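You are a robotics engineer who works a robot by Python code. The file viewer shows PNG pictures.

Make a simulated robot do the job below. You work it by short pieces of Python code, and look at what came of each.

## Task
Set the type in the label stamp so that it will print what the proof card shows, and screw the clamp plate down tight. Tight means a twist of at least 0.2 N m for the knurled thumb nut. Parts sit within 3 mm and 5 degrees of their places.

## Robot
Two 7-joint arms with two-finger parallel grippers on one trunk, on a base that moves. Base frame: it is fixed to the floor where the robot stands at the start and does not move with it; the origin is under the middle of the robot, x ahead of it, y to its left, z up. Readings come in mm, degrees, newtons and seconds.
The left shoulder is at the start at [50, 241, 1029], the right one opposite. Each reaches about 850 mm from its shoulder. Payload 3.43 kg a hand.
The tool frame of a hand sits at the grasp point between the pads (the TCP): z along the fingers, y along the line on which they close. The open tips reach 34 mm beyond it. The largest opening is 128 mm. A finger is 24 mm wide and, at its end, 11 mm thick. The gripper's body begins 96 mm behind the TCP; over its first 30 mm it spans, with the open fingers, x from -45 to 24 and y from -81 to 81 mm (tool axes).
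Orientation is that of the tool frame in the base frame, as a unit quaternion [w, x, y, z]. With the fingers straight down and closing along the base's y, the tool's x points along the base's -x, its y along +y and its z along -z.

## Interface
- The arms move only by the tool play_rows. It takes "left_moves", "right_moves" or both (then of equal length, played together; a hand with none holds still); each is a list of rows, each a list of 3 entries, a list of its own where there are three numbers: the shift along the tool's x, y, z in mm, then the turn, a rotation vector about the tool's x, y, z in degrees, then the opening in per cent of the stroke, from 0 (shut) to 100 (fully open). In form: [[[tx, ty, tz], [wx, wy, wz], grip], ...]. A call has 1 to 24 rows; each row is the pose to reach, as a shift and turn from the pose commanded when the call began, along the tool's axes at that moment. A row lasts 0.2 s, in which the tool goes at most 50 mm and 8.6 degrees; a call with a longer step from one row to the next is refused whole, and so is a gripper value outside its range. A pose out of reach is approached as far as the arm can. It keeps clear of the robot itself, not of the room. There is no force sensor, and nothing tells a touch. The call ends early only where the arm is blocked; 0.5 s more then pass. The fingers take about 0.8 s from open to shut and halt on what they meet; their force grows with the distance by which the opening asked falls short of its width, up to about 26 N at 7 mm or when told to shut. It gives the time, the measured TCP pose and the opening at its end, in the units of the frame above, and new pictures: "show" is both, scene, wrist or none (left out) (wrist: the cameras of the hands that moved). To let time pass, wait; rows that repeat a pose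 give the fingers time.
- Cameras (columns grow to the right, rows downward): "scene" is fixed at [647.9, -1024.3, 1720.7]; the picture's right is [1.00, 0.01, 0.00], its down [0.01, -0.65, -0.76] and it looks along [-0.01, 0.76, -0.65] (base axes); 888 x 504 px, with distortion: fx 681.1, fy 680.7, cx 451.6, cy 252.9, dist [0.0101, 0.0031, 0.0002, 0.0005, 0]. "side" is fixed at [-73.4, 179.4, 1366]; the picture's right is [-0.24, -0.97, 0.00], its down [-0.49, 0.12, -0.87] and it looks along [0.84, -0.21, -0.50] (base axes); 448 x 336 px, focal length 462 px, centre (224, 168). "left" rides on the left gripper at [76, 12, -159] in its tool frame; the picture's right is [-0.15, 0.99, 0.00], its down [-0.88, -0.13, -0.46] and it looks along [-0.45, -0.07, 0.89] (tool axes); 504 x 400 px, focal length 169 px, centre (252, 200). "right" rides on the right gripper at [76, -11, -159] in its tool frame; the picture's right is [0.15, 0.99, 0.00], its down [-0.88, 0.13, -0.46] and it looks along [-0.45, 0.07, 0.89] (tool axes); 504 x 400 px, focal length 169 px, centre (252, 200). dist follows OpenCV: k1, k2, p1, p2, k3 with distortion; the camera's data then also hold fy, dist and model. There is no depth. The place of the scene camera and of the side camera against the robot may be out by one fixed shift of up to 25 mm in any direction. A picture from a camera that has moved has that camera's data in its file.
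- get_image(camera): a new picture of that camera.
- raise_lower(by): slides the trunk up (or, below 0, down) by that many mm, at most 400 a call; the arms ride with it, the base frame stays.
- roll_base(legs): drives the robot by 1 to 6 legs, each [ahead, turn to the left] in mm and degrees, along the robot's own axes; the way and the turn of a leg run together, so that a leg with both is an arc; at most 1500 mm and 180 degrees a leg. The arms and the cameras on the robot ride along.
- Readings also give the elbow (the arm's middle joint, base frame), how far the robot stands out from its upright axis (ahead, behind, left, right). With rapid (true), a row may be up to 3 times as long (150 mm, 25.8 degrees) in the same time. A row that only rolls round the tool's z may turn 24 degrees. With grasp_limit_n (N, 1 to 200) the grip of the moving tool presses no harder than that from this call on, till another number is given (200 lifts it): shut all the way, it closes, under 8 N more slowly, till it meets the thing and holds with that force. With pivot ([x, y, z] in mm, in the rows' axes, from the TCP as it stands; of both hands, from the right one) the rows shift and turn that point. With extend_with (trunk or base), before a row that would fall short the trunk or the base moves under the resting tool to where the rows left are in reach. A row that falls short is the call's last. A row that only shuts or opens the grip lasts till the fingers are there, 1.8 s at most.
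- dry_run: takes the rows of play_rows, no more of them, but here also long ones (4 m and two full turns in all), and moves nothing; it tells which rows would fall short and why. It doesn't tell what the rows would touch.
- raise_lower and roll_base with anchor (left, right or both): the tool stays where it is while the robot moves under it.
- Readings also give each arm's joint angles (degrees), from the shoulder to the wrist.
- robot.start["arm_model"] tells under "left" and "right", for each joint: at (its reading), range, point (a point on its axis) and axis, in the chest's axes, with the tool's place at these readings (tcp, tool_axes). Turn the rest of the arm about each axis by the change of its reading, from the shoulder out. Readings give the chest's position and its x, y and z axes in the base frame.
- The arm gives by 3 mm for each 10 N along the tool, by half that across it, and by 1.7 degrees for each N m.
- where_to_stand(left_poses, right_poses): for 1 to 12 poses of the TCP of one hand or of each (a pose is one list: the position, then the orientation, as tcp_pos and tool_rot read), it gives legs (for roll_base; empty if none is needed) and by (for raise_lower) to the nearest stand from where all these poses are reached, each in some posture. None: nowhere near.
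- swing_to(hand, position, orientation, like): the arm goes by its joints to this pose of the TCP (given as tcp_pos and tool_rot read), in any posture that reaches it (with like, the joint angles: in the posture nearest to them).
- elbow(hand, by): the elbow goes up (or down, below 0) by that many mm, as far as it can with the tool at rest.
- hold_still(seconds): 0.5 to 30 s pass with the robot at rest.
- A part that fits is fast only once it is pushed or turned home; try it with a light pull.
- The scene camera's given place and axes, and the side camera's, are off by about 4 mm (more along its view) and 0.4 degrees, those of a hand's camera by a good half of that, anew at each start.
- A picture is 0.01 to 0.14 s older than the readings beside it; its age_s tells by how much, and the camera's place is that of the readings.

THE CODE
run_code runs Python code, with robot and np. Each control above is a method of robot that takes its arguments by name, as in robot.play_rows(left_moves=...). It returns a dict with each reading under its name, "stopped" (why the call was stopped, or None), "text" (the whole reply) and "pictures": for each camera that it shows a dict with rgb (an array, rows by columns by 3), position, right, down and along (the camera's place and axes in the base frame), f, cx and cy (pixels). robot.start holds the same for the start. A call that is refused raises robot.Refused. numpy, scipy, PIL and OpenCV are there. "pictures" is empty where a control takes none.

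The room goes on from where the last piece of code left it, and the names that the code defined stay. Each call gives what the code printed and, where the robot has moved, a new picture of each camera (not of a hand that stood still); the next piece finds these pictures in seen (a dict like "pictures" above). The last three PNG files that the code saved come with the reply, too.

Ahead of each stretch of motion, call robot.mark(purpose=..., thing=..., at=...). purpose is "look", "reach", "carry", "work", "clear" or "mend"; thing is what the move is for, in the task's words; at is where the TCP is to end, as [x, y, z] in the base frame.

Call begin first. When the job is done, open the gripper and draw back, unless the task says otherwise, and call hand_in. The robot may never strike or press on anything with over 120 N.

Request:
begin()

```text
The code runs in /workdir/runs/start0.
time: 0.0
left_tcp_pos: [471.5, 151.5, 1076.3]
left_tool_rot: [0.0, -0.001, 1.0, 0.0]
left_opening: 127.9
left_joint angles: [120.7, 25.6, -84.4, 72.8, -67.2, 115.2, -126.2]
left_elbow: [297.1, 358.9, 1179.4]
right_tcp_pos: [317.9, -193.3, 1103.1]
right_tool_rot: [0.0, -0.001, 1.0, -0.001]
right_opening: 128.1
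right_joint angles: [134.7, 43.5, -84.4, 102.7, -46.8, 115.2, -109.0]
right_elbow: [219.0, -438.8, 1198.4]
trunk travel left (down, up): [-200.0, 201.0]
robot x, y, heading: [-0.3, 1.2, 0.0]
stands out: [518.0, 280.0, 423.0, 503.0]
chest position: [1.0, -0.1, 1028.7]
chest axes: [[1.0, 0.0, 0.0], [0.0, 1.0, 0.0], [0.0, 0.0, 1.0]]
at 0 s; pictures: scene, right, left, side
```

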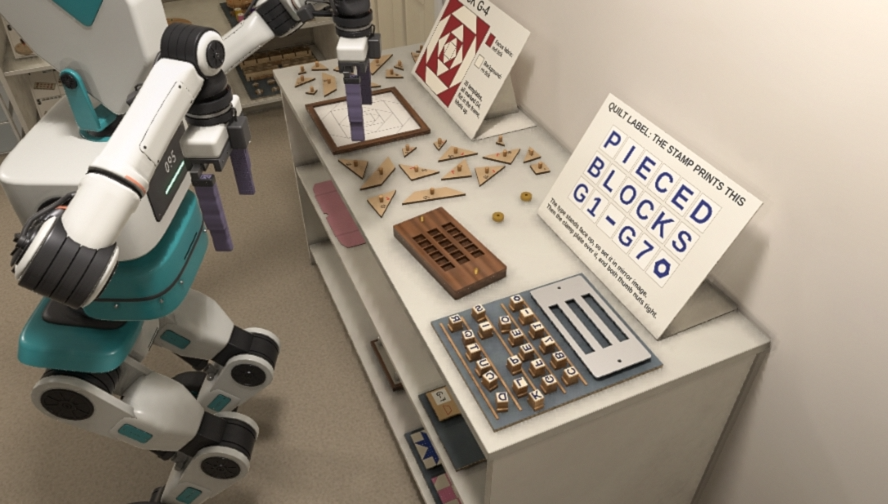

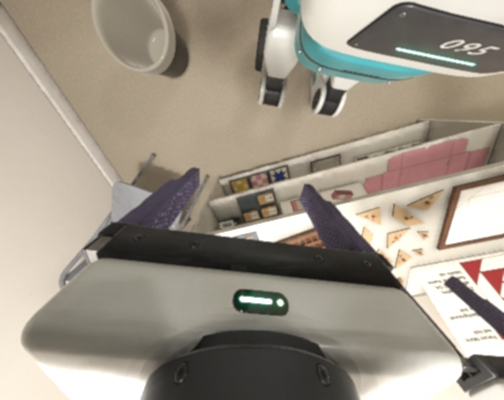

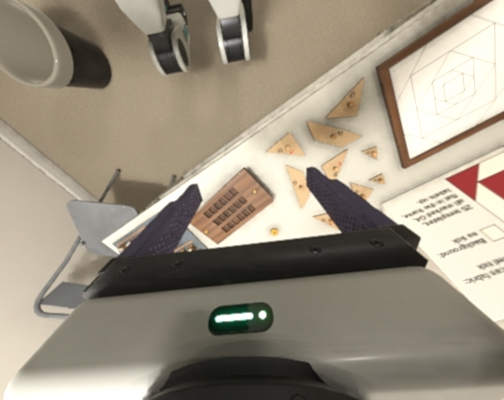

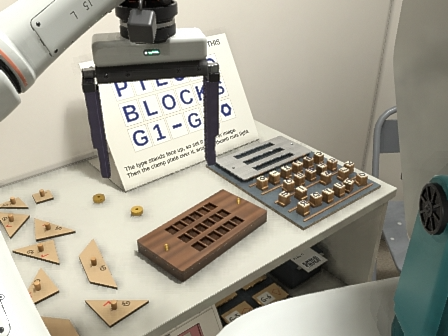

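```python
from PIL import Image
import cv2, json
print(robot.start.keys())
for k,p in robot.start['pictures'].items():
    print(k,{a:(b if a!='rgb' else b.shape) for a,b in p.items()})
def crop(p,box,s,name):
    im=Image.fromarray(p['rgb'] if isinstance(p,dict) else p).crop(box)
    im=im.resize((int(im.width*s),int(im.height*s)),Image.BICUBIC); im.save(name); 
P0=robot.start['pictures']
crop(P0['scene'],(420,260,680,440),5,'a.png')
crop(P0['scene'],(520,80,780,350),4,'b.png')
crop(P0['side'],(120,120,400,300),5,'c.png')
print(robot.start['arm_model'])
print([m for m in dir(robot) if not m.startswith('_')])
```

```text
dict_keys(['stopped', 'text', 'time', 'left_tcp_pos', 'left_tool_rot', 'left_opening', 'left_joint angles', 'left_elbow', 'right_tcp_pos', 'right_tool_rot', 'right_opening', 'right_joint angles', 'right_elbow', 'trunk travel left (down, up)', 'robot x, y, heading', 'stands out', 'chest position', 'chest axes', 'pictures', 'arm_model'])
scene {'position': array([  647.9, -1024.3,  1720.7]), 'right': array([0.9999, 0.0144, 0.    ]), 'down': array([ 0.0094, -0.6503, -0.7596]), 'along': array([-0.0109,  0.7595, -0.6504]), 'f': 681.1, 'cx': 451.6, 'cy': 252.9, 'fy': 680.7, 'dist': array([0.0101, 0.0031, 0.0002, 0.0005, 0.    ]), 'model': 'radial', 'age_s': 0.034, 'rgb': (504, 888, 3)}
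right {'position': array([ 241.5, -205.1, 1261.6]), 'right': array([-0.1442,  0.9895,  0.0016]), 'down': array([0.8808, 0.1276, 0.4559]), 'along': array([ 0.451 ,  0.0672, -0.8901]), 'f': 169.2, 'cx': 252.0, 'cy': 200.0, 'age_s': 0.033, 'rgb': (400, 504, 3)}
left {'position': array([ 393.7,  163.9, 1234.5]), 'right': array([1.448e-01, 9.895e-01, 6.000e-04]), 'down': array([ 0.8805, -0.1292,  0.456 ]), 'along': array([ 0.4513, -0.0655, -0.89  ]), 'f': 169.2, 'cx': 252.0, 'cy': 200.0, 'age_s': 0.02, 'rgb': (400, 504, 3)}
side {'position': array([ -73.4,  179.4, 1366. ]), 'right': array([-0.2389, -0.971 ,  0.    ]), 'down': array([-0.4865,  0.1197, -0.8655]), 'along': array([ 0.8404, -0.2068, -0.501 ]), 'f': 461.6, 'cx': 224.0, 'cy': 168.0, 'age_s': 0.043, 'rgb': (336, 448, 3)}
{'left': {'at': [120.7, 25.62, -84.43, 72.84, -67.2, 115.16, -126.18], 'range': [[-66.0, 170.0], [-23.0, 147.0], [-147.0, 147.0], [2.0, 144.0], [-164.0, 164.0], [-115.0, 115.0], [-172.0, 172.0]], 'point': [[50.0, 176.7, 0.0], [50.0, 241.1, 0.0], [122.1, 281.4, 42.8], [296.7, 357.3, 148.8], [361.0, 300.7, 196.6], [470.2, 151.9, 283.5], [470.2, 151.8, 228.5]], 'axis': [[0.0, -1.0, 0.0], [-0.5106, 0.0, 0.8598], [-0.7753, -0.4324, -0.4604], [0.5443, -0.0876, -0.8343], [-0.535, 0.7298, -0.4256], [0.8066, 0.5911, -0.0003], [-0.0001, 0.0005, 1.0]], 'slides': [False, False, False, False, False, False, False], 'tcp': [470.2, 151.7, 47.5], 'tool_axes': [[-1.0, -0.0009, -0.0001], [-0.0009, 1.0, -0.0005], [0.0001, -0.0005, -1.0]]}, 'right': {'at': [134.73, 43.49, -84.42, 102.7, -46.83, 115.16, -109.01], 'range': [[-66.0, 170.0], [-23.0, 147.0], [-147.0, 147.0], [2.0, 144.0], [-164.0, 164.0], [-115.0, 115.0], [-172.0, 172.0]], 'point': [[50.0, -176.8, 0.0], [50.0, -241.2, 0.0], [97.9, -305.2, 47.5], [218.1, -440.1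, 169.3], [258.3, -368.2, 222.5], [318.4, -193.6, 309.3], [318.5, -193.6, 254.3]], 'axis': [[0.0, -1.0, 0.0], [0.7038, 0.0, -0.7104], [0.5154, -0.6883, 0.5106], [-0.748, -0.0705, 0.6599], [0.2947, 0.8556, 0.4255], [-0.9455, 0.3258, -0.0002], [0.0003, 0.0003, -1.0]], 'slides': [False, False, False, False, False, False, False], 'tcp': [318.5, -193.6, 73.3], 'tool_axes': [[-1.0, 0.0, -0.0003], [0.0, 1.0, 0.0003], [0.0003, 0.0003, -1.0]]}}
['Refused', 'start']
at 0 s; pictures: a.png, b.png, c.png
```

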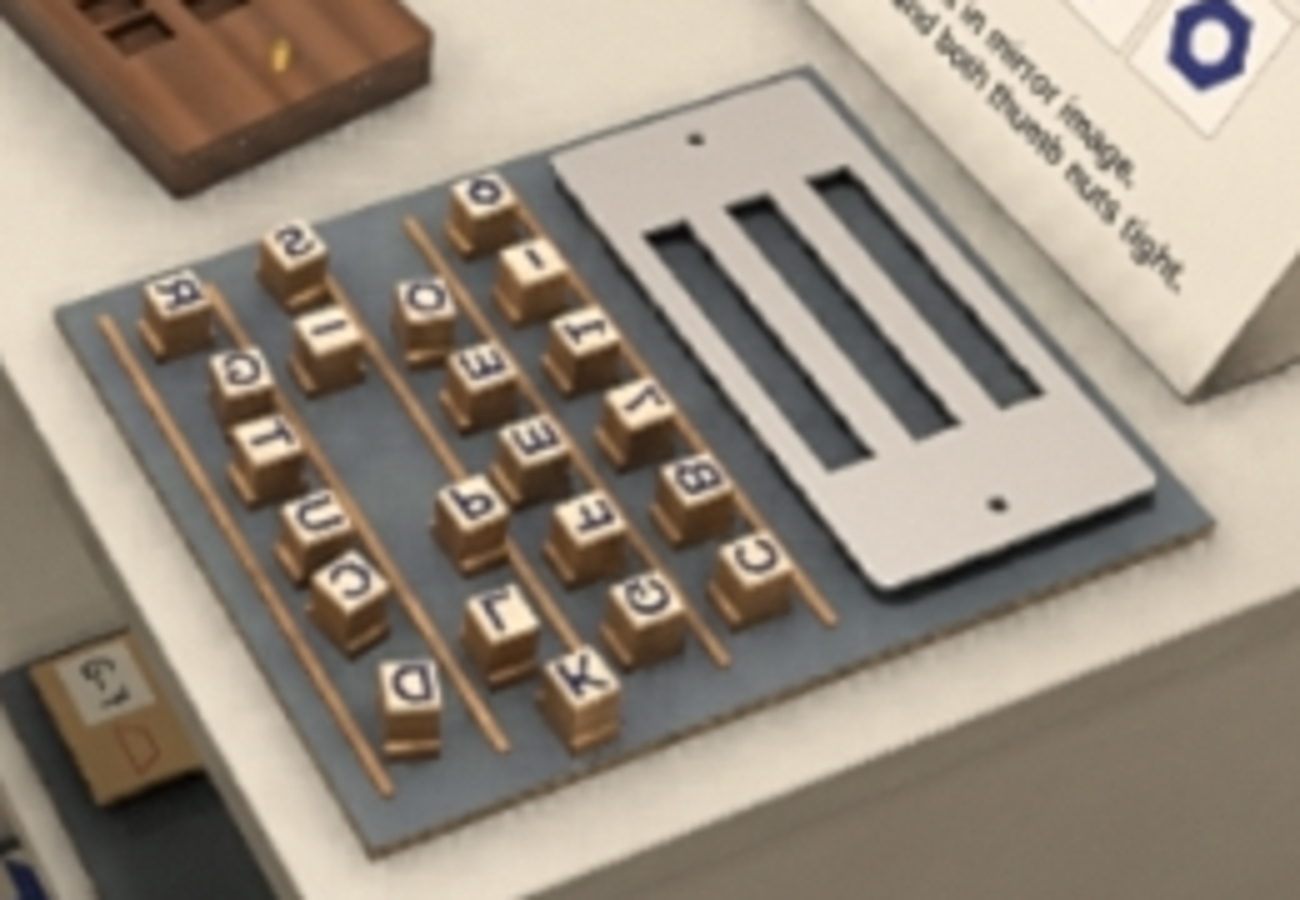

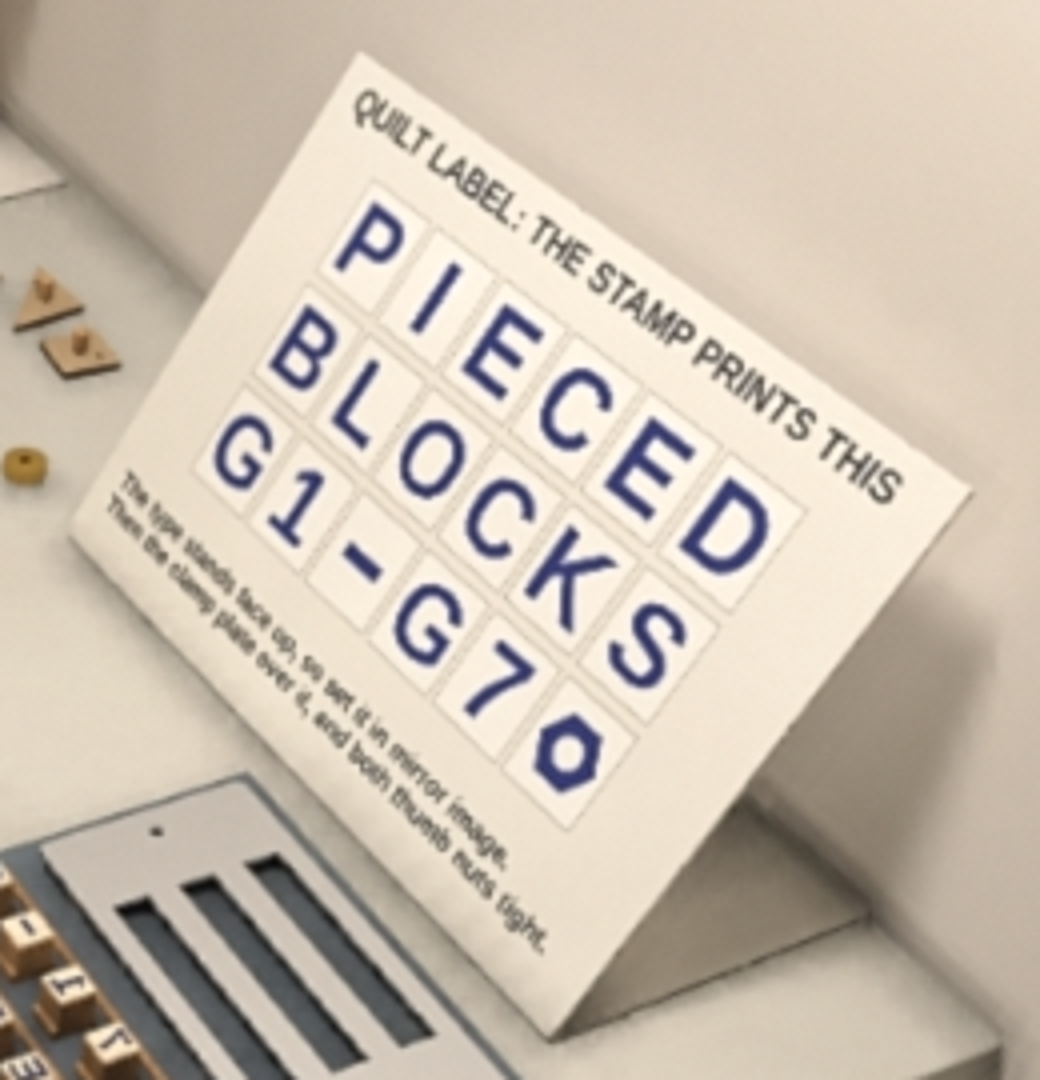

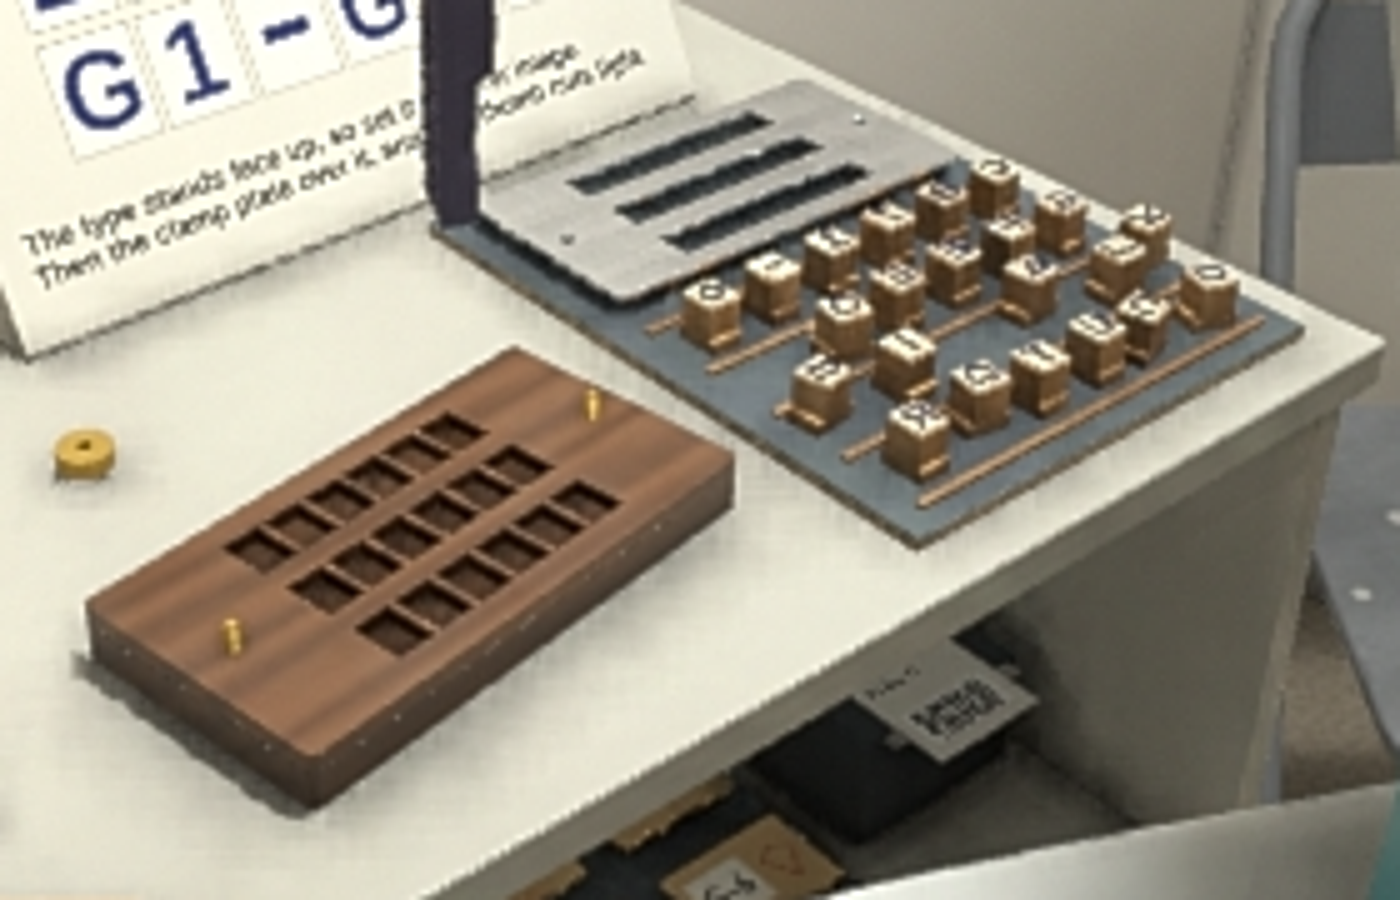

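```python
import time
def grab(cam,n=1):
    ims=[]
    for i in range(n):
        r=robot.get_image(camera=cam)
        p=r['pictures'][cam]
        ims.append(p['rgb'].astype(np.float32))
    p=dict(p); p['all']=ims; p['rgb']=np.clip(np.mean(ims,0)+0.5,0,255).astype(np.uint8)
    return p
S0=grab('scene',6); D0=grab('side',6); L0=grab('left',6)
print([np.abs(S0['all'][0]-a).mean() for a in S0['all']], S0['position'])
print(robot.get_image(camera='side')['text'])
crop(S0,(380,180,560,310),7,'a.png')
crop(D0,(240,135,390,235),9,'b.png')
crop(L0,(170,150,300,260),9,'c.png')
```

```text
[np.float32(0.0), np.float32(0.8061819), np.float32(0.8069461), np.float32(0.80711293), np.float32(0.80786365), np.float32(0.8070146)] [  647.9 -1024.3  1720.7]
taken
at 0 s; pictures: a.png, b.png, c.png
```

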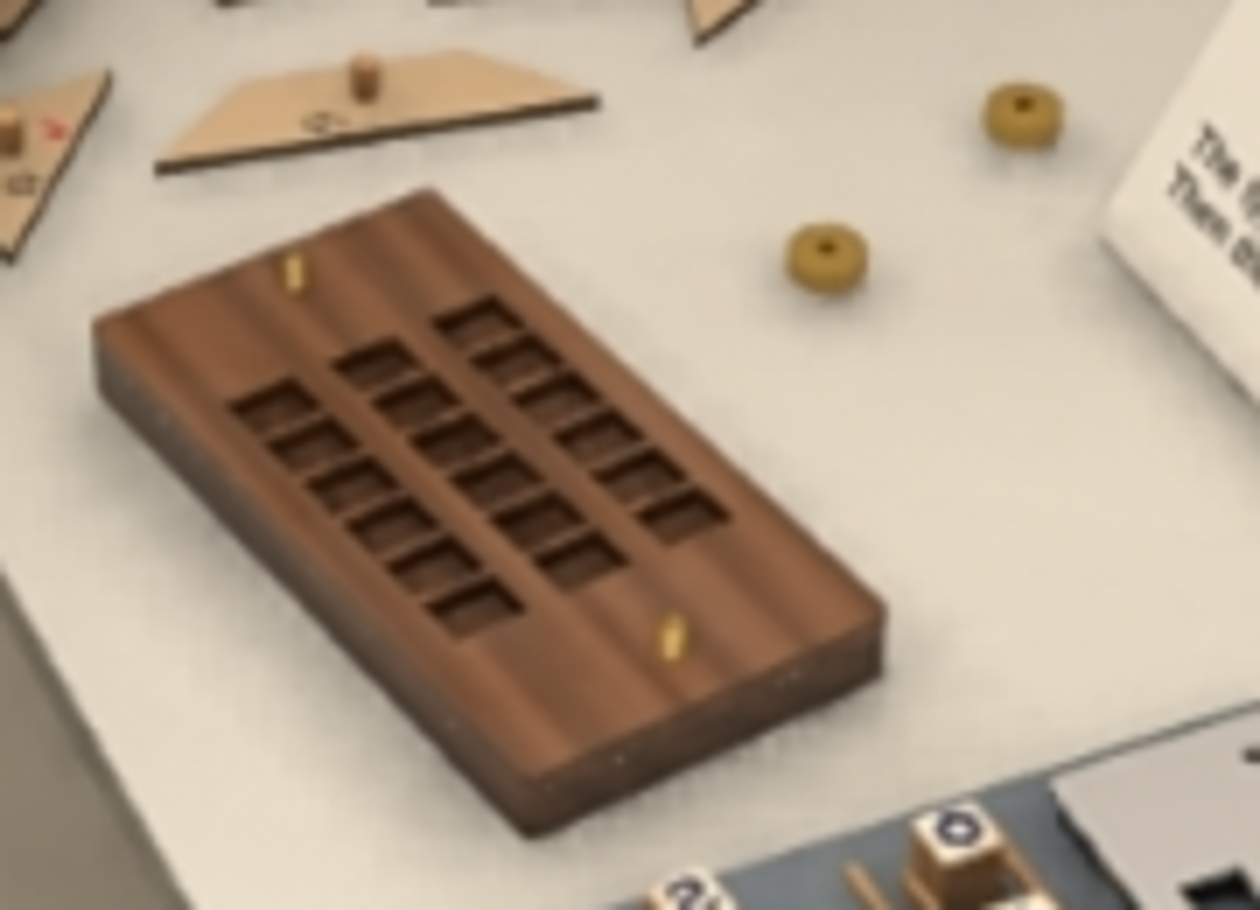

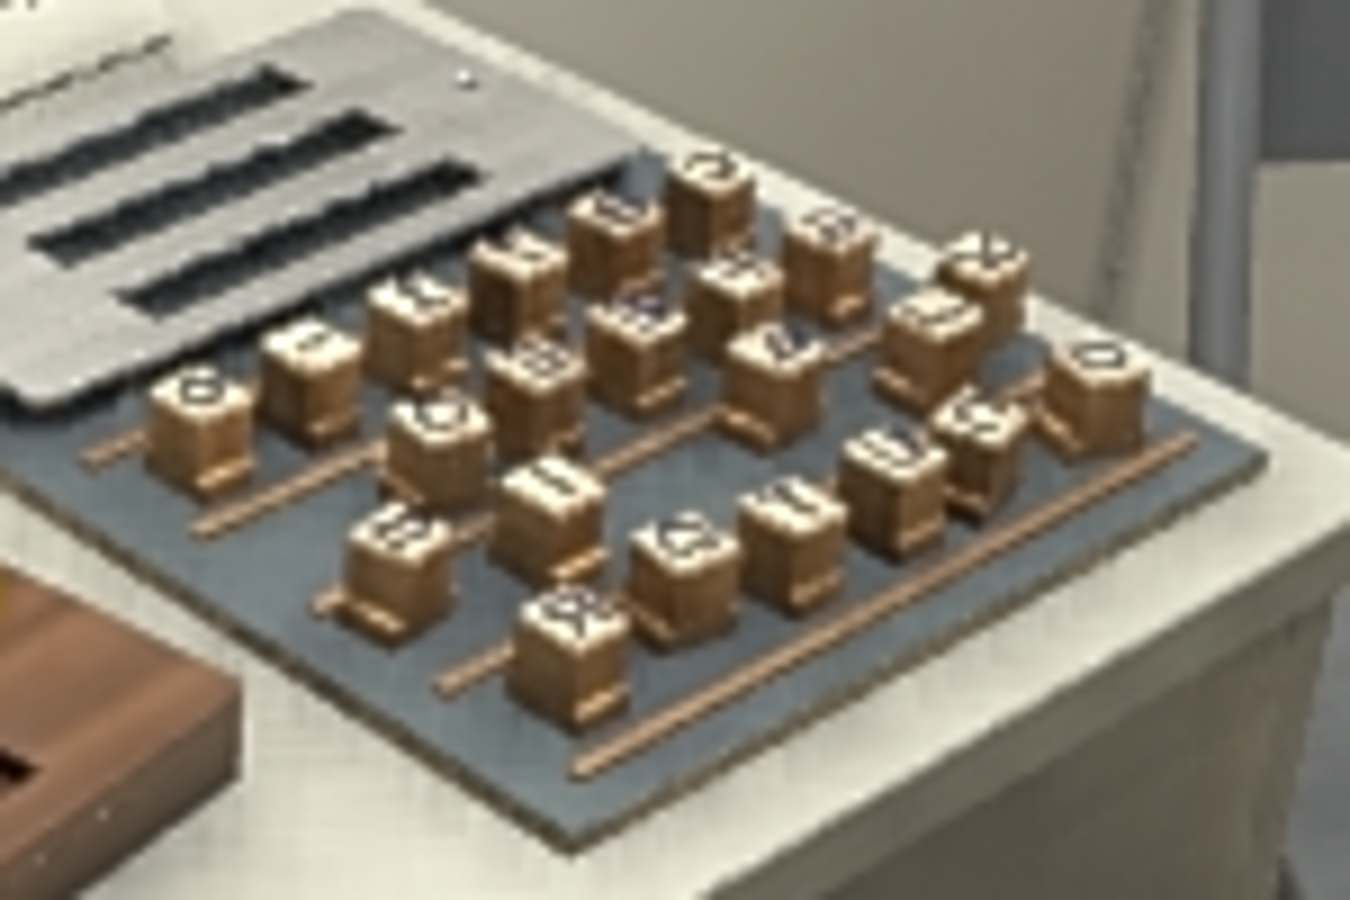

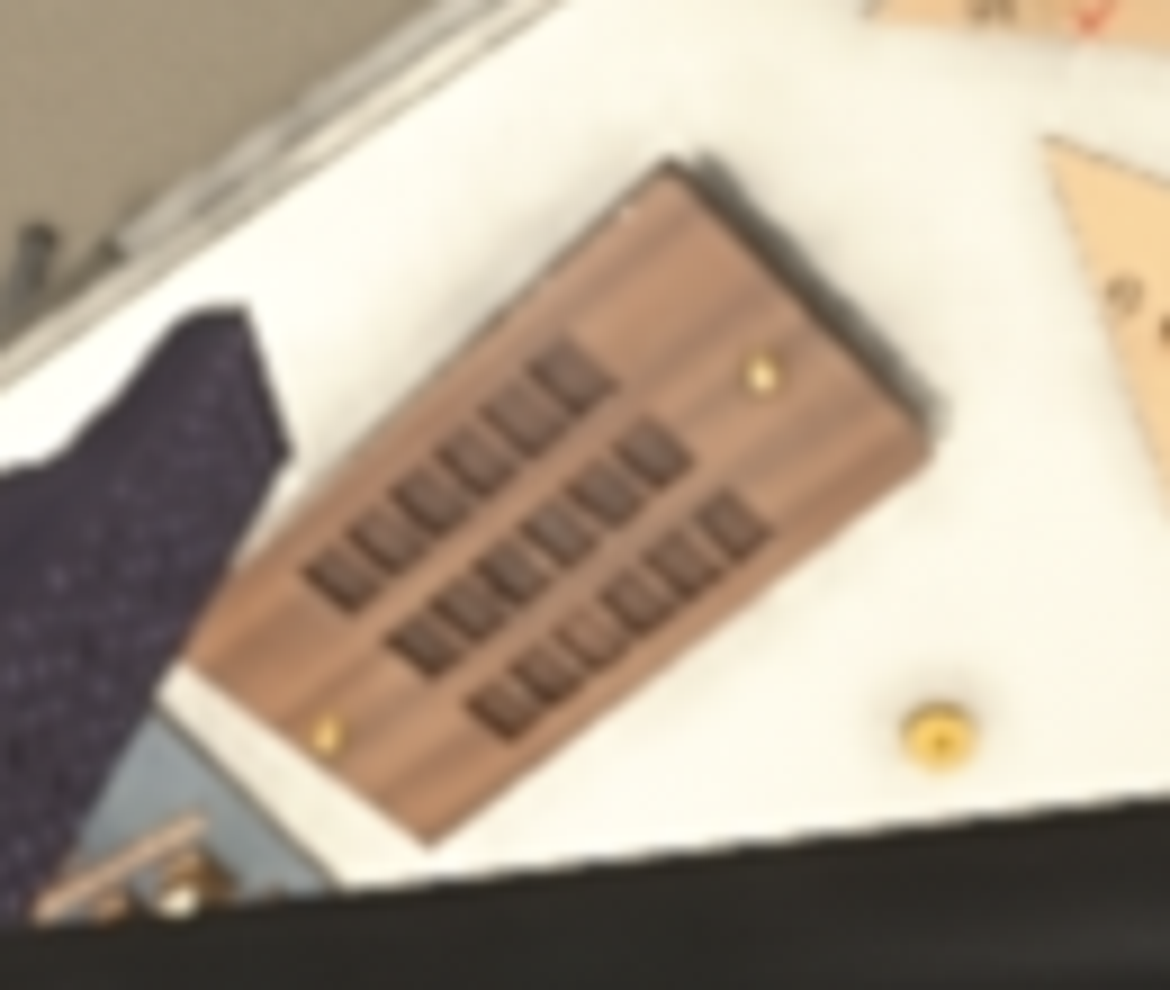

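```python
np.set_printoptions(precision=2,suppress=True,linewidth=160)
from scipy.spatial.transform import Rotation as Rot
from scipy.optimize import least_squares
def camR(p): 
    M=np.array([p['right'],p['down'],p['along']],float)
    U,_,V=np.linalg.svd(M); return U@V
def proj(p,X):
    X=np.asarray(X,float); c=(X-p['position'])@camR(p).T
    x=c[...,0]/c[...,2]; y=c[...,1]/c[...,2]
    if 'dist' in p and p['dist'] is not None:
        k1,k2,p1,p2,k3=p['dist']; r2=x*x+y*y; g=1+k1*r2+k2*r2*r2+k3*r2**3
        x,y=x*g+2*p1*x*y+p2*(r2+2*x*x), y*g+p1*(r2+2*y*y)+2*p2*x*y
    return np.stack([p['f']*x+p['cx'],p.get('fy',p['f'])*y+p['cy']],-1)
def ray(p,uv):
    uv=np.asarray(uv,float)
    x0=(uv[...,0]-p['cx'])/p['f']; y0=(uv[...,1]-p['cy'])/p.get('fy',p['f']); x,y=x0,y0
    if 'dist' in p and p['dist'] is not None:
        k1,k2,p1,p2,k3=p['dist']
        for i in range(8):
            r2=x*x+y*y; g=1+k1*r2+k2*r2*r2+k3*r2**3
            x,y=(x0-2*p1*x*y-p2*(r2+2*x*x))/g,(y0-p1*(r2+2*y*y)-2*p2*x*y)/g
    d=np.stack([x,y,np.ones_like(x)],-1)@camR(p); return d/np.linalg.norm(d,axis=-1,keepdims=True)
def onz(p,uv,z):
    d=ray(p,uv); t=(z-p['position'][2])/d[...,2]; return p['position']+d*t[...,None]
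def tri(obs):
    A=np.zeros((3,3));b=np.zeros(3)
    for p,uv in obs:
        d=ray(p,uv);M=np.eye(3)-np.outer(d,d);A+=M;b+=M@p['position']
    X=np.linalg.solve(A,b); 
    return X,[round(float(np.linalg.norm(np.cross(X-p['position'],ray(p,uv)))),1) for p,uv in obs]
def px(box,s,*a): return np.array(box[:2],float)+np.array(a,float)/s
sc=lambda *a:px((380,180),7,*a); sd=lambda *a:px((120,120),5,*a); lf=lambda *a:px((170,150),9,*a)
pts={'A':(sc(95,325),sd(315,757),lf(670,172)),'B':(sc(430,186),sd(87,603),lf(935,452)),'C':(sc(886,606),sd(515,346),lf(430,848)),'D':(sc(527,778),sd(735,455),None),
's1':(sc(295,258),sd(232,622),lf(764,377)),'s2':(sc(676,620),sd(592,392),lf(325,740)),'n1':(sc(827,247),sd(84,444),lf(941,742)),'Db':(sc(530,838),sd(735,505),None)}
for k,(a,b,c) in pts.items():
    print(k,tri([(S0,a),(D0,b)]), tri([(S0,a),(L0,c)]) if c is not None else '', tri([(D0,b),(L0,c)]) if c is not None else '')
```

```text
A (array([509.57, 106.04, 826.36]), [1.2, 1.2]) (array([511.52, 125.06, 812.63]), [5.4, 5.4]) (array([512.98, 117.01, 824.45]), [10.6, 10.6])
B (array([608.64, 174.29, 828.18]), [0.5, 0.5]) (array([610.83, 191.68, 817.41]), [3.7, 3.7]) (array([604.52, 183.24, 833.76]), [8.8, 8.8])
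C (array([742.21, -19.43, 826.65]), [0.6, 0.6]) (array([746.37,  -0.68, 812.41]), [3.6, 3.6]) (array([751.18, -10.7 , 816.68]), [11.5, 11.5])
D (array([642.76, -87.33, 824.87]), [2.1, 2.1])  
s1 (array([569.91, 124.67, 839.04]), [2.0, 2.0]) (array([572.3 , 143.11, 826.31]), [5.5, 5.5]) (array([570.65, 135.69, 841.02]), [9.9, 9.9])
s2 (array([682.94, -37.89, 837.82]), [1.2, 1.2]) (array([685.98, -20.14, 823.48]), [3.8, 3.8]) (array([690.64, -29.4 , 828.53]), [11.1, 11.1])
n1 (array([733.4 , 166.67, 811.97]), [1.0, 1.0]) (array([736.45, 185.09, 799.66]), [3.2, 3.2]) (array([717.27, 176.23, 825.97]), [8.9, 8.9])
Db (array([642.88, -87.64, 801.  ]), [0.8, 0.8])
at 0 s; pictures: none, as the robot has not moved
```

```python
from PIL import ImageDraw
def show(p,box,s,name,pts=(),lines=(),col=(255,0,0),ret=False):
    im=Image.fromarray(p['rgb']).crop(box); im=im.resize((int(im.width*s),int(im.height*s)),Image.BICUBIC)
    d=ImageDraw.Draw(im)
    f=lambda X:tuple((proj(p,X)-np.array(box[:2]))*s)
    for X in pts:
        u,v=f(X); d.ellipse([u-2,v-2,u+2,v+2],outline=col)
    for L in lines: d.line([f(X) for X in L],fill=col,width=1)
    if name: im.save(name)
    if ret: return im
def qR(q): return Rot.from_quat([q[1],q[2],q[3],q[0]]).as_matrix()
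def Rq(R):
    q=Rot.from_matrix(R).as_quat(); return [float(q[3]),float(q[0]),float(q[1]),float(q[2])]
def fingerlines(pos,R,op):
    out=[]
    for sg in(1,-1):
        out.append([np.array(pos)+R@np.array(v) for v in [(-12,sg*op/2,34),(12,sg*op/2,34),(12,sg*(op/2+11),34),(-12,sg*(op/2+11),34),(-12,sg*op/2,34),(-12,sg*op/2,-60)]])
        out.append([np.array(pos)+R@np.array(v) for v in [(12,sg*op/2,34),(12,sg*op/2,-60)]])
    return out
st=robot.start
FL=fingerlines(st['left_tcp_pos'],qR(st['left_tool_rot']),128); FR=fingerlines(st['right_tcp_pos'],qR(st['right_tool_rot']),128)
show(S0,(170,30,400,270),5,'a.png',lines=FL+FR)
show(D0,(60,20,260,200),6,'b.png',lines=FL)
show(L0,(60,140,440,300),3.5,'c.png',lines=FL)
```

```text
at 0 s; pictures: a.png, b.png, c.png
```

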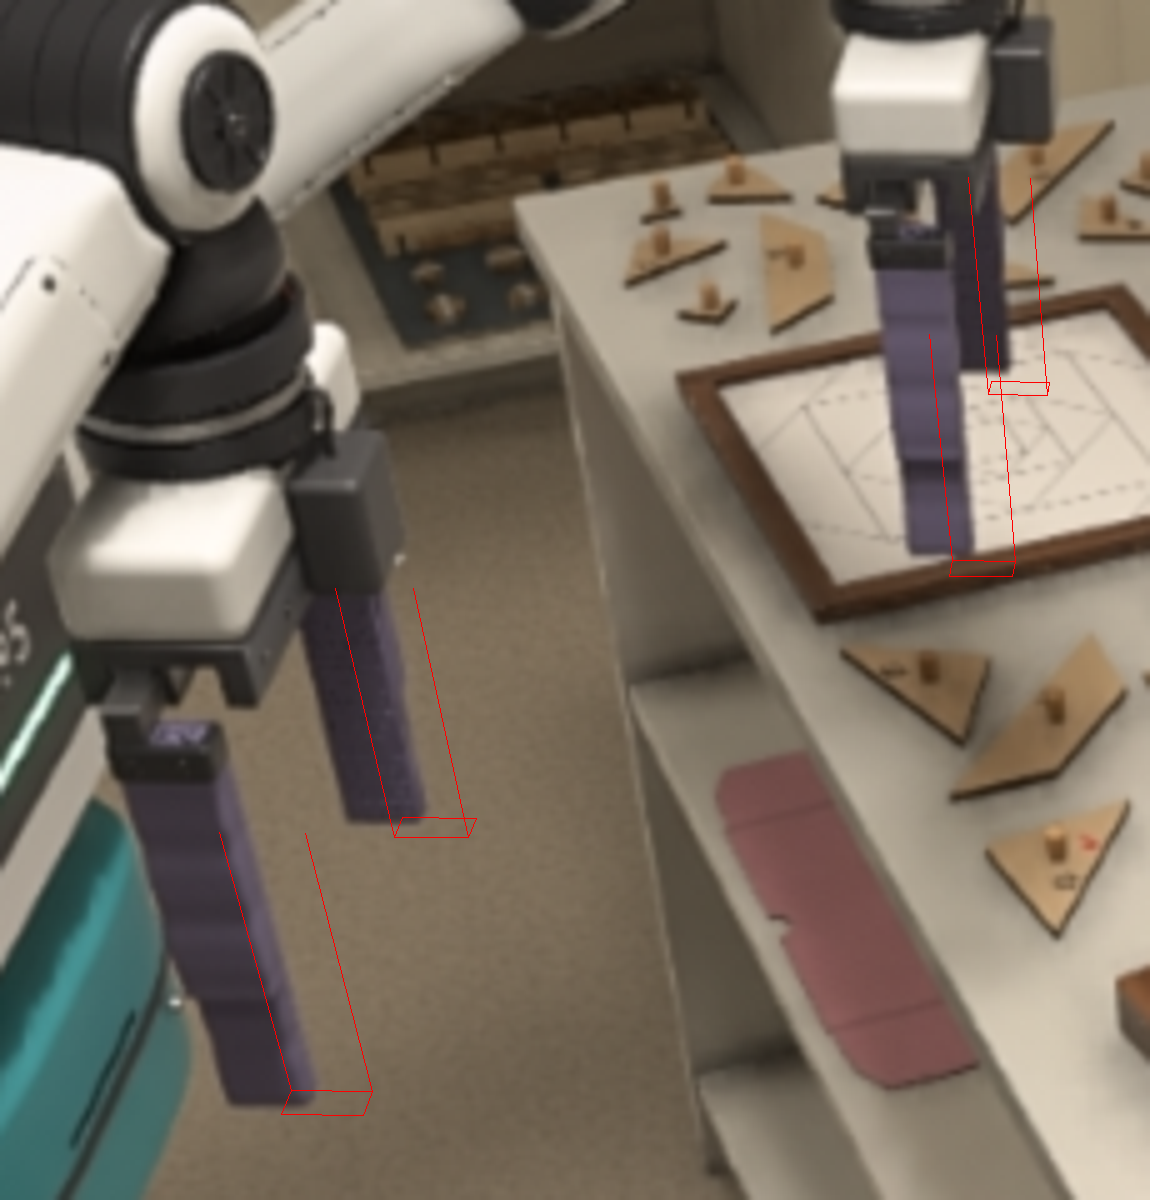

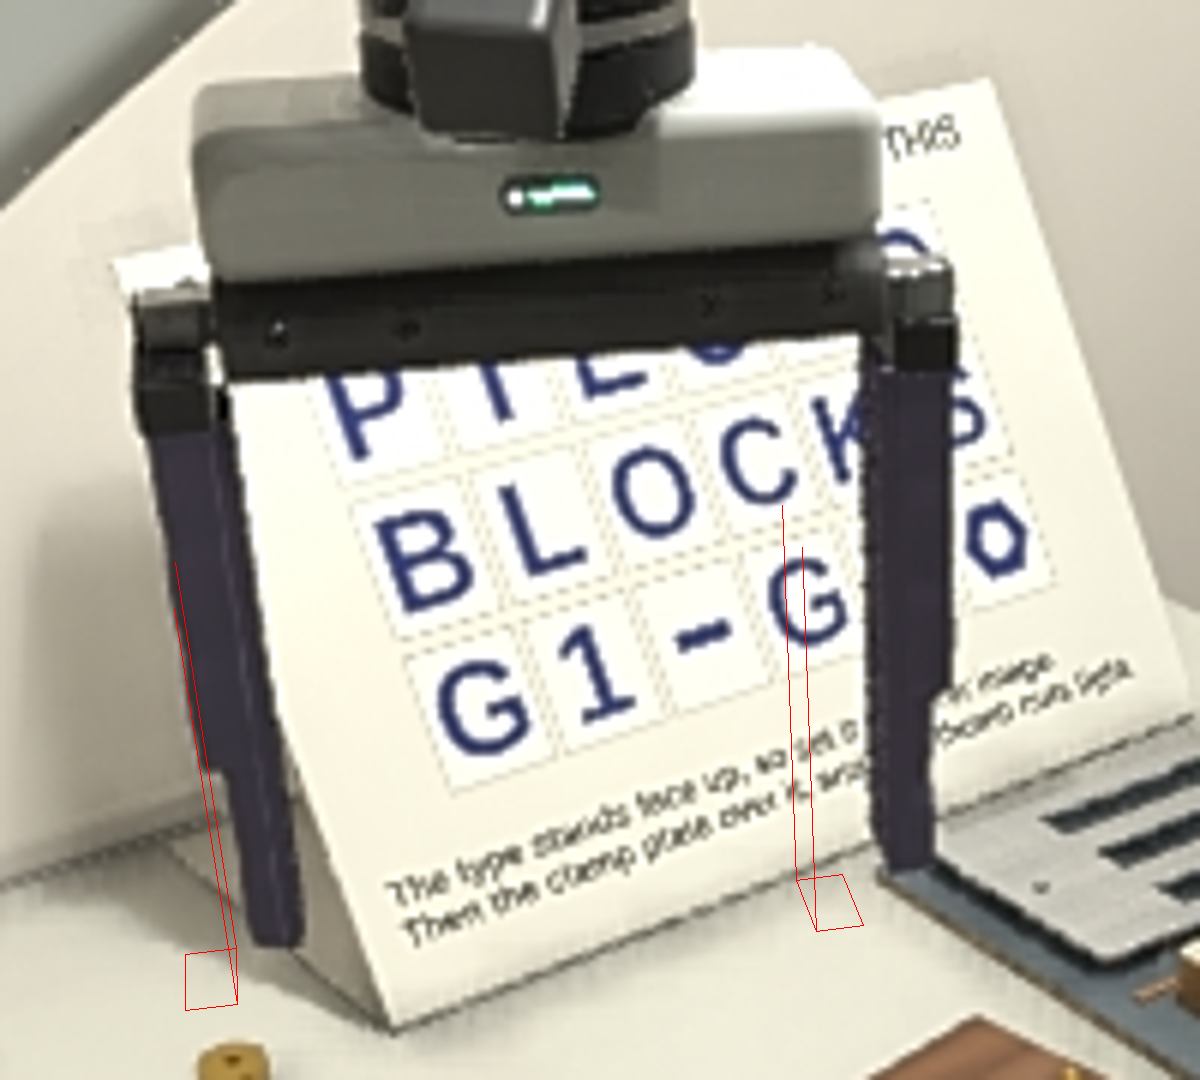

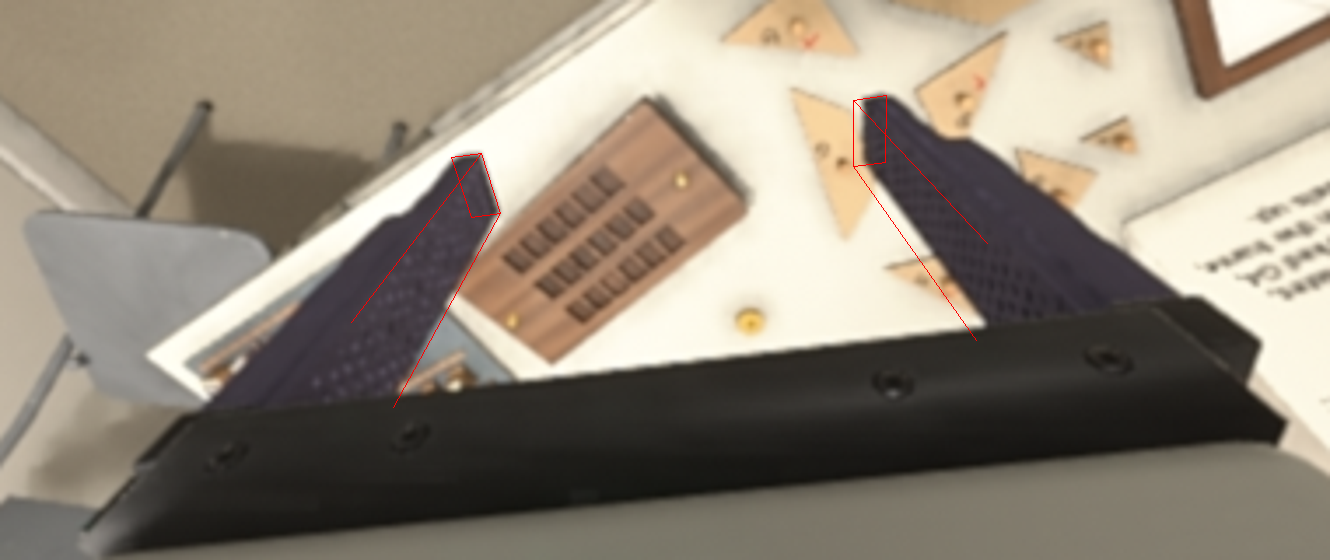

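```python
def adj(p,dp,dr):
    q=dict(p); M=camR(p)@Rot.from_rotvec(np.radians(dr)).as_matrix().T
    q['position']=p['position']+dp; q['right'],q['down'],q['along']=M; return q
def tp(h,v): return np.array(st[h+'_tcp_pos'])+qR(st[h+'_tool_rot'])@np.array(v,float)
s5=lambda *a:px((170,30),5,*a); d6=lambda *a:px((60,20),6,*a)
known=[('S',tp('right',(0,-75,34)),s5(267,1105)),('S',tp('right',(0,64,34)),s5(383,822)),('S',tp('left',(0,-75,34)),s5(941,553)),('S',tp('left',(0,64,34)),s5(984,369)),
('D',tp('left',(12,69.5,34)),d6(276,945)),('D',tp('left',(12,-69.5,34)),d6(910,869))]
names=list(pts)
def cams(x): return {'S':adj(S0,x[:3]+x[3:6],x[6:9]),'D':adj(D0,x[:3]+x[9:12],x[12:15]),'L':adj(L0,x[15:18],x[18:21])}
def res(x):
    C=cams(x); r=[x[:3]/15,x[3:6]/3,x[6:9]/.3,x[9:12]/3,x[12:15]/.3,x[15:18]/1.5,x[18:21]/.2]
    for c,X,uv in known: r.append((proj(C[c],X)-uv)/.6)
    for i,k in enumerate(names):
        X=x[21+3*i:24+3*i]
        for c,uv in zip('SDL',pts[k]):
            if uv is not None: r.append((proj(C[c],X)-uv)/.5)
    return np.concatenate(r)
x0=np.concatenate([np.zeros(21)]+[tri([(S0,pts[k][0]),(D0,pts[k][1])])[0] for k in names])
sol=least_squares(res,x0); print(sol.x[:21].reshape(-1,3)); print(sol.fun[21:]); 
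for i,k in enumerate(names): print(k,sol.x[21+3*i:24+3*i])
C=cams(sol.x); CAL={'scene':(sol.x[:3]+sol.x[3:6],sol.x[6:9]),'side':(sol.x[:3]+sol.x[9:12],sol.x[12:15])}
def rect(p,z,x0,x1,y0,y1,s,name=None,ang=0,org=(0,0),grid=0):
    # top view: picture right = local -y, picture up = local +x
    ys=np.arange(y1,y0,-1/s)-.5/s; xs=np.arange(x1,x0,-1/s)-.5/s
    Y,X=np.meshgrid(ys,xs); c,sn=np.cos(np.radians(ang)),np.sin(np.radians(ang))
    W=np.stack([org[0]+c*X-sn*Y,org[1]+sn*X+c*Y,np.full_like(X,z)],-1)
    uv=proj(p,W).astype(np.float32)-.5
    im=cv2.remap(p['rgb'],uv[...,0],uv[...,1],cv2.INTER_CUBIC)
    if grid:
        im=im.copy()
        for g in np.arange(np.ceil(x0/grid)*grid,x1,grid):
            v=int((x1-g)*s); im[v,::4]=(255,0,0); cv2.putText(im,'%d'%g,(0,v),0,.4,(255,0,0))
        for g in np.arange(np.ceil(y0/grid)*grid,y1,grid):
            u=min(int((y1-g)*s),im.shape[1]-1); im[::4,u]=(255,0,0); cv2.putText(im,'%d'%g,(u,12),0,.4,(255,0,0))
    if name: Image.fromarray(im).save(name)
    return im
rect(C['S'],830,480,1050,-420,320,1.8,'a.png',grid=50)
```

```text
[[  2.6   15.   -13.05]
 [  0.85   0.33  -0.06]
 [ -0.21  -0.14  -0.29]
 [ -0.74   0.27  -0.46]
 [  0.03   0.09   0.04]
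 [  0.2   -1.55  -0.71]
 [ -0.17   0.08  -0.07]]
[-0.02 -0.26 -0.62 -0.37  1.05  0.73 -0.51  0.82  0.57  0.02 -0.43 -0.27 -0.42 -0.   -0.42  0.29 -0.57  0.83 -0.32  0.42 -0.26 -0.27  0.01  0.13 -0.02  0.24
 -0.24 -0.57 -0.05 -0.64  0.47 -0.57  0.53  0.57  0.63 -0.84  0.22  0.66 -0.52 -0.06 -0.01 -0.02  0.39 -0.14  0.56 -0.12  0.28 -0.35  0.04  0.15 -0.3  -0.32
 -0.36  0.44 -0.41 -0.44]
A [519.36 122.09 804.95]
B [619.73 190.73 806.46]
C [753.02  -4.99 806.64]
D [652.36 -73.35 805.03]
s1 [580.73 140.87 817.83]
s2 [693.03 -23.89 818.07]
n1 [745.43 183.15 790.39]
Db [652.54 -73.57 780.96]
at 0 s; pictures: a.png
```

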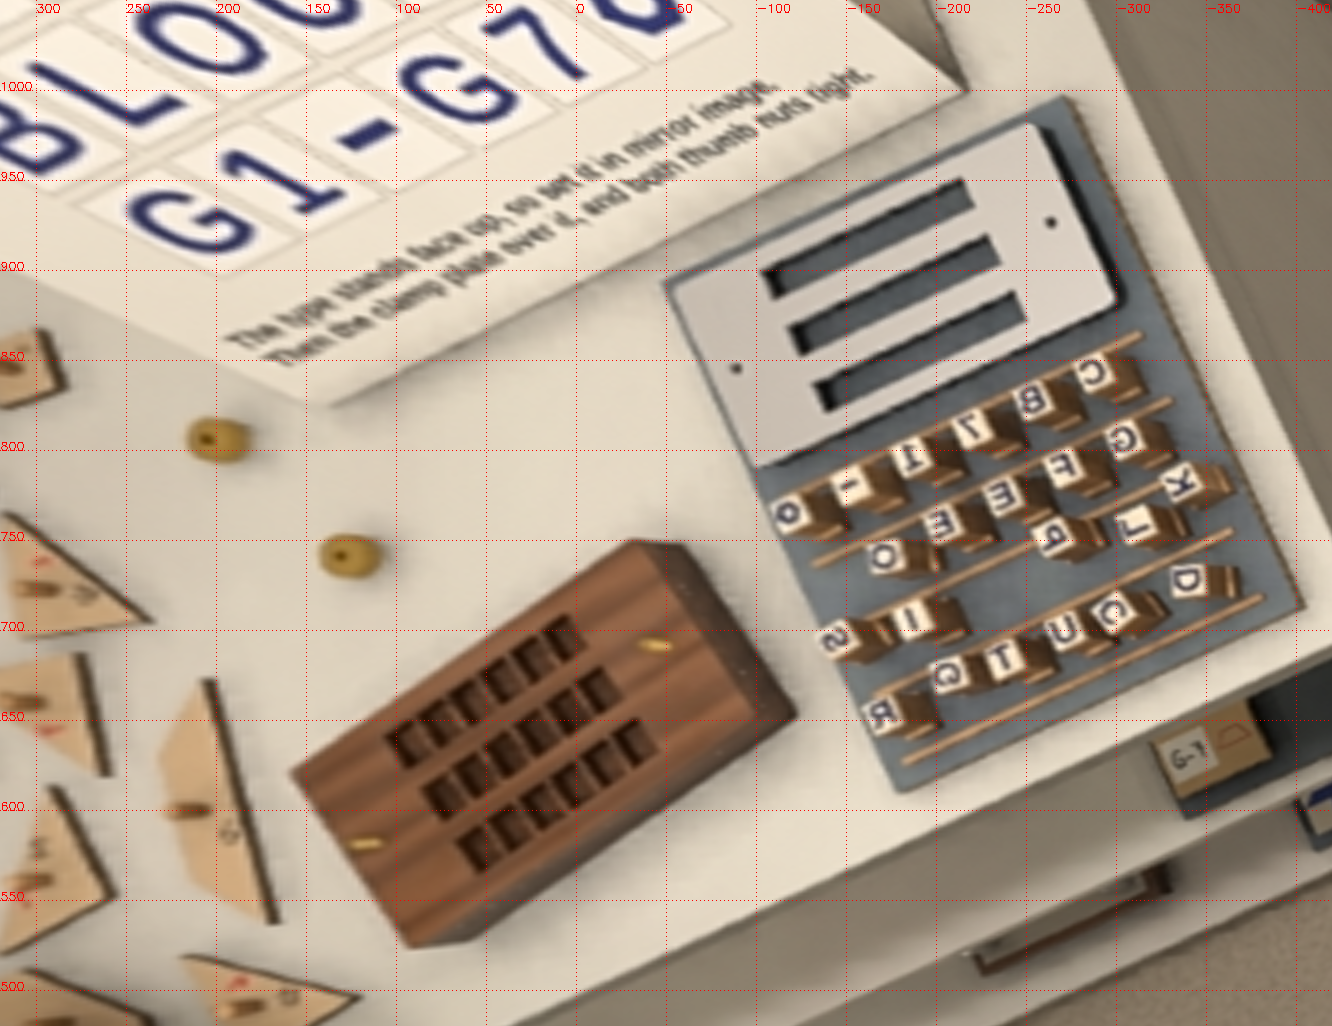

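```python
sa=lambda *a:px((420,260),5,*a); d9=lambda *a:px((240,135),9,*a)
SS,DD=C['S'],C['D']
for k,a,b in [('hex',sa(483,191),d9(201,391)),('R',sa(178,292),d9(572,612)),('D',sa(411,683),d9(1097,357)),('C',sa(757,555),d9(712,166)),('S',sa(294,241),d9(400,528)),('P',sa(473,498),d9(778,346)),
 ('hole1',sa(696,139),sd(568,239)),('hole2',sa(997,504),d9(467,79)),('tray',sa(57,310),d9(568,838)),('tray2',sa(373,849),d9(1268,455)),('rail',sa(104,316),d9(574,770)),('rail2',sa(389,792),d9(1194,439)),('rail3',sa(409,216),d9(193,527))]:
    print(k,tri([(SS,a),(DD,b)]))
```

```text
hex (array([766.44, -99.19, 811.94]), [0.3, 0.3])
R (array([ 653.  , -151.98,  811.89]), [0.2, 0.2])
D (array([ 729.06, -324.96,  811.08]), [0.0, 0.0])
C (array([ 847.03, -271.76,  811.54]), [0.7, 0.7])
S (array([ 695.48, -125.82,  811.96]), [0.1, 0.1])
P (array([ 753.34, -248.28,  811.72]), [0.7, 0.7])
hole1 (array([852.2, -55.2, 797.5]), [0.5, 0.5])
hole2 (array([ 936.2 , -236.19,  797.73]), [0.1, 0.1])
tray (array([ 608.06, -135.12,  783.93]), [0.1, 0.1])
tray2 (array([ 715.75, -369.86,  783.65]), [0.7, 0.7])
rail (array([ 625.52, -142.99,  788.93]), [0.2, 0.2])
rail2 (array([ 721.38, -351.25,  787.93]), [0.8, 0.8])
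rail3 (array([740.48, -89.85, 789.3 ]), [0.1, 0.1])
at 0 s; pictures: none, as the robot has not moved
```

```python
TA=24.6; TO=(608,-135)
rect(SS,811.7,-10,170,-270,10,5,'a.png',ang=TA,org=TO,grid=20)
rect(DD,811.7,-10,170,-270,10,5,'b.png',ang=TA,org=TO,grid=20)
rect(SS,797.5,150,320,-270,10,5,'c.png',ang=TA,org=TO,grid=20);
```

```text
at 0 s; pictures: a.png, b.png, c.png
```

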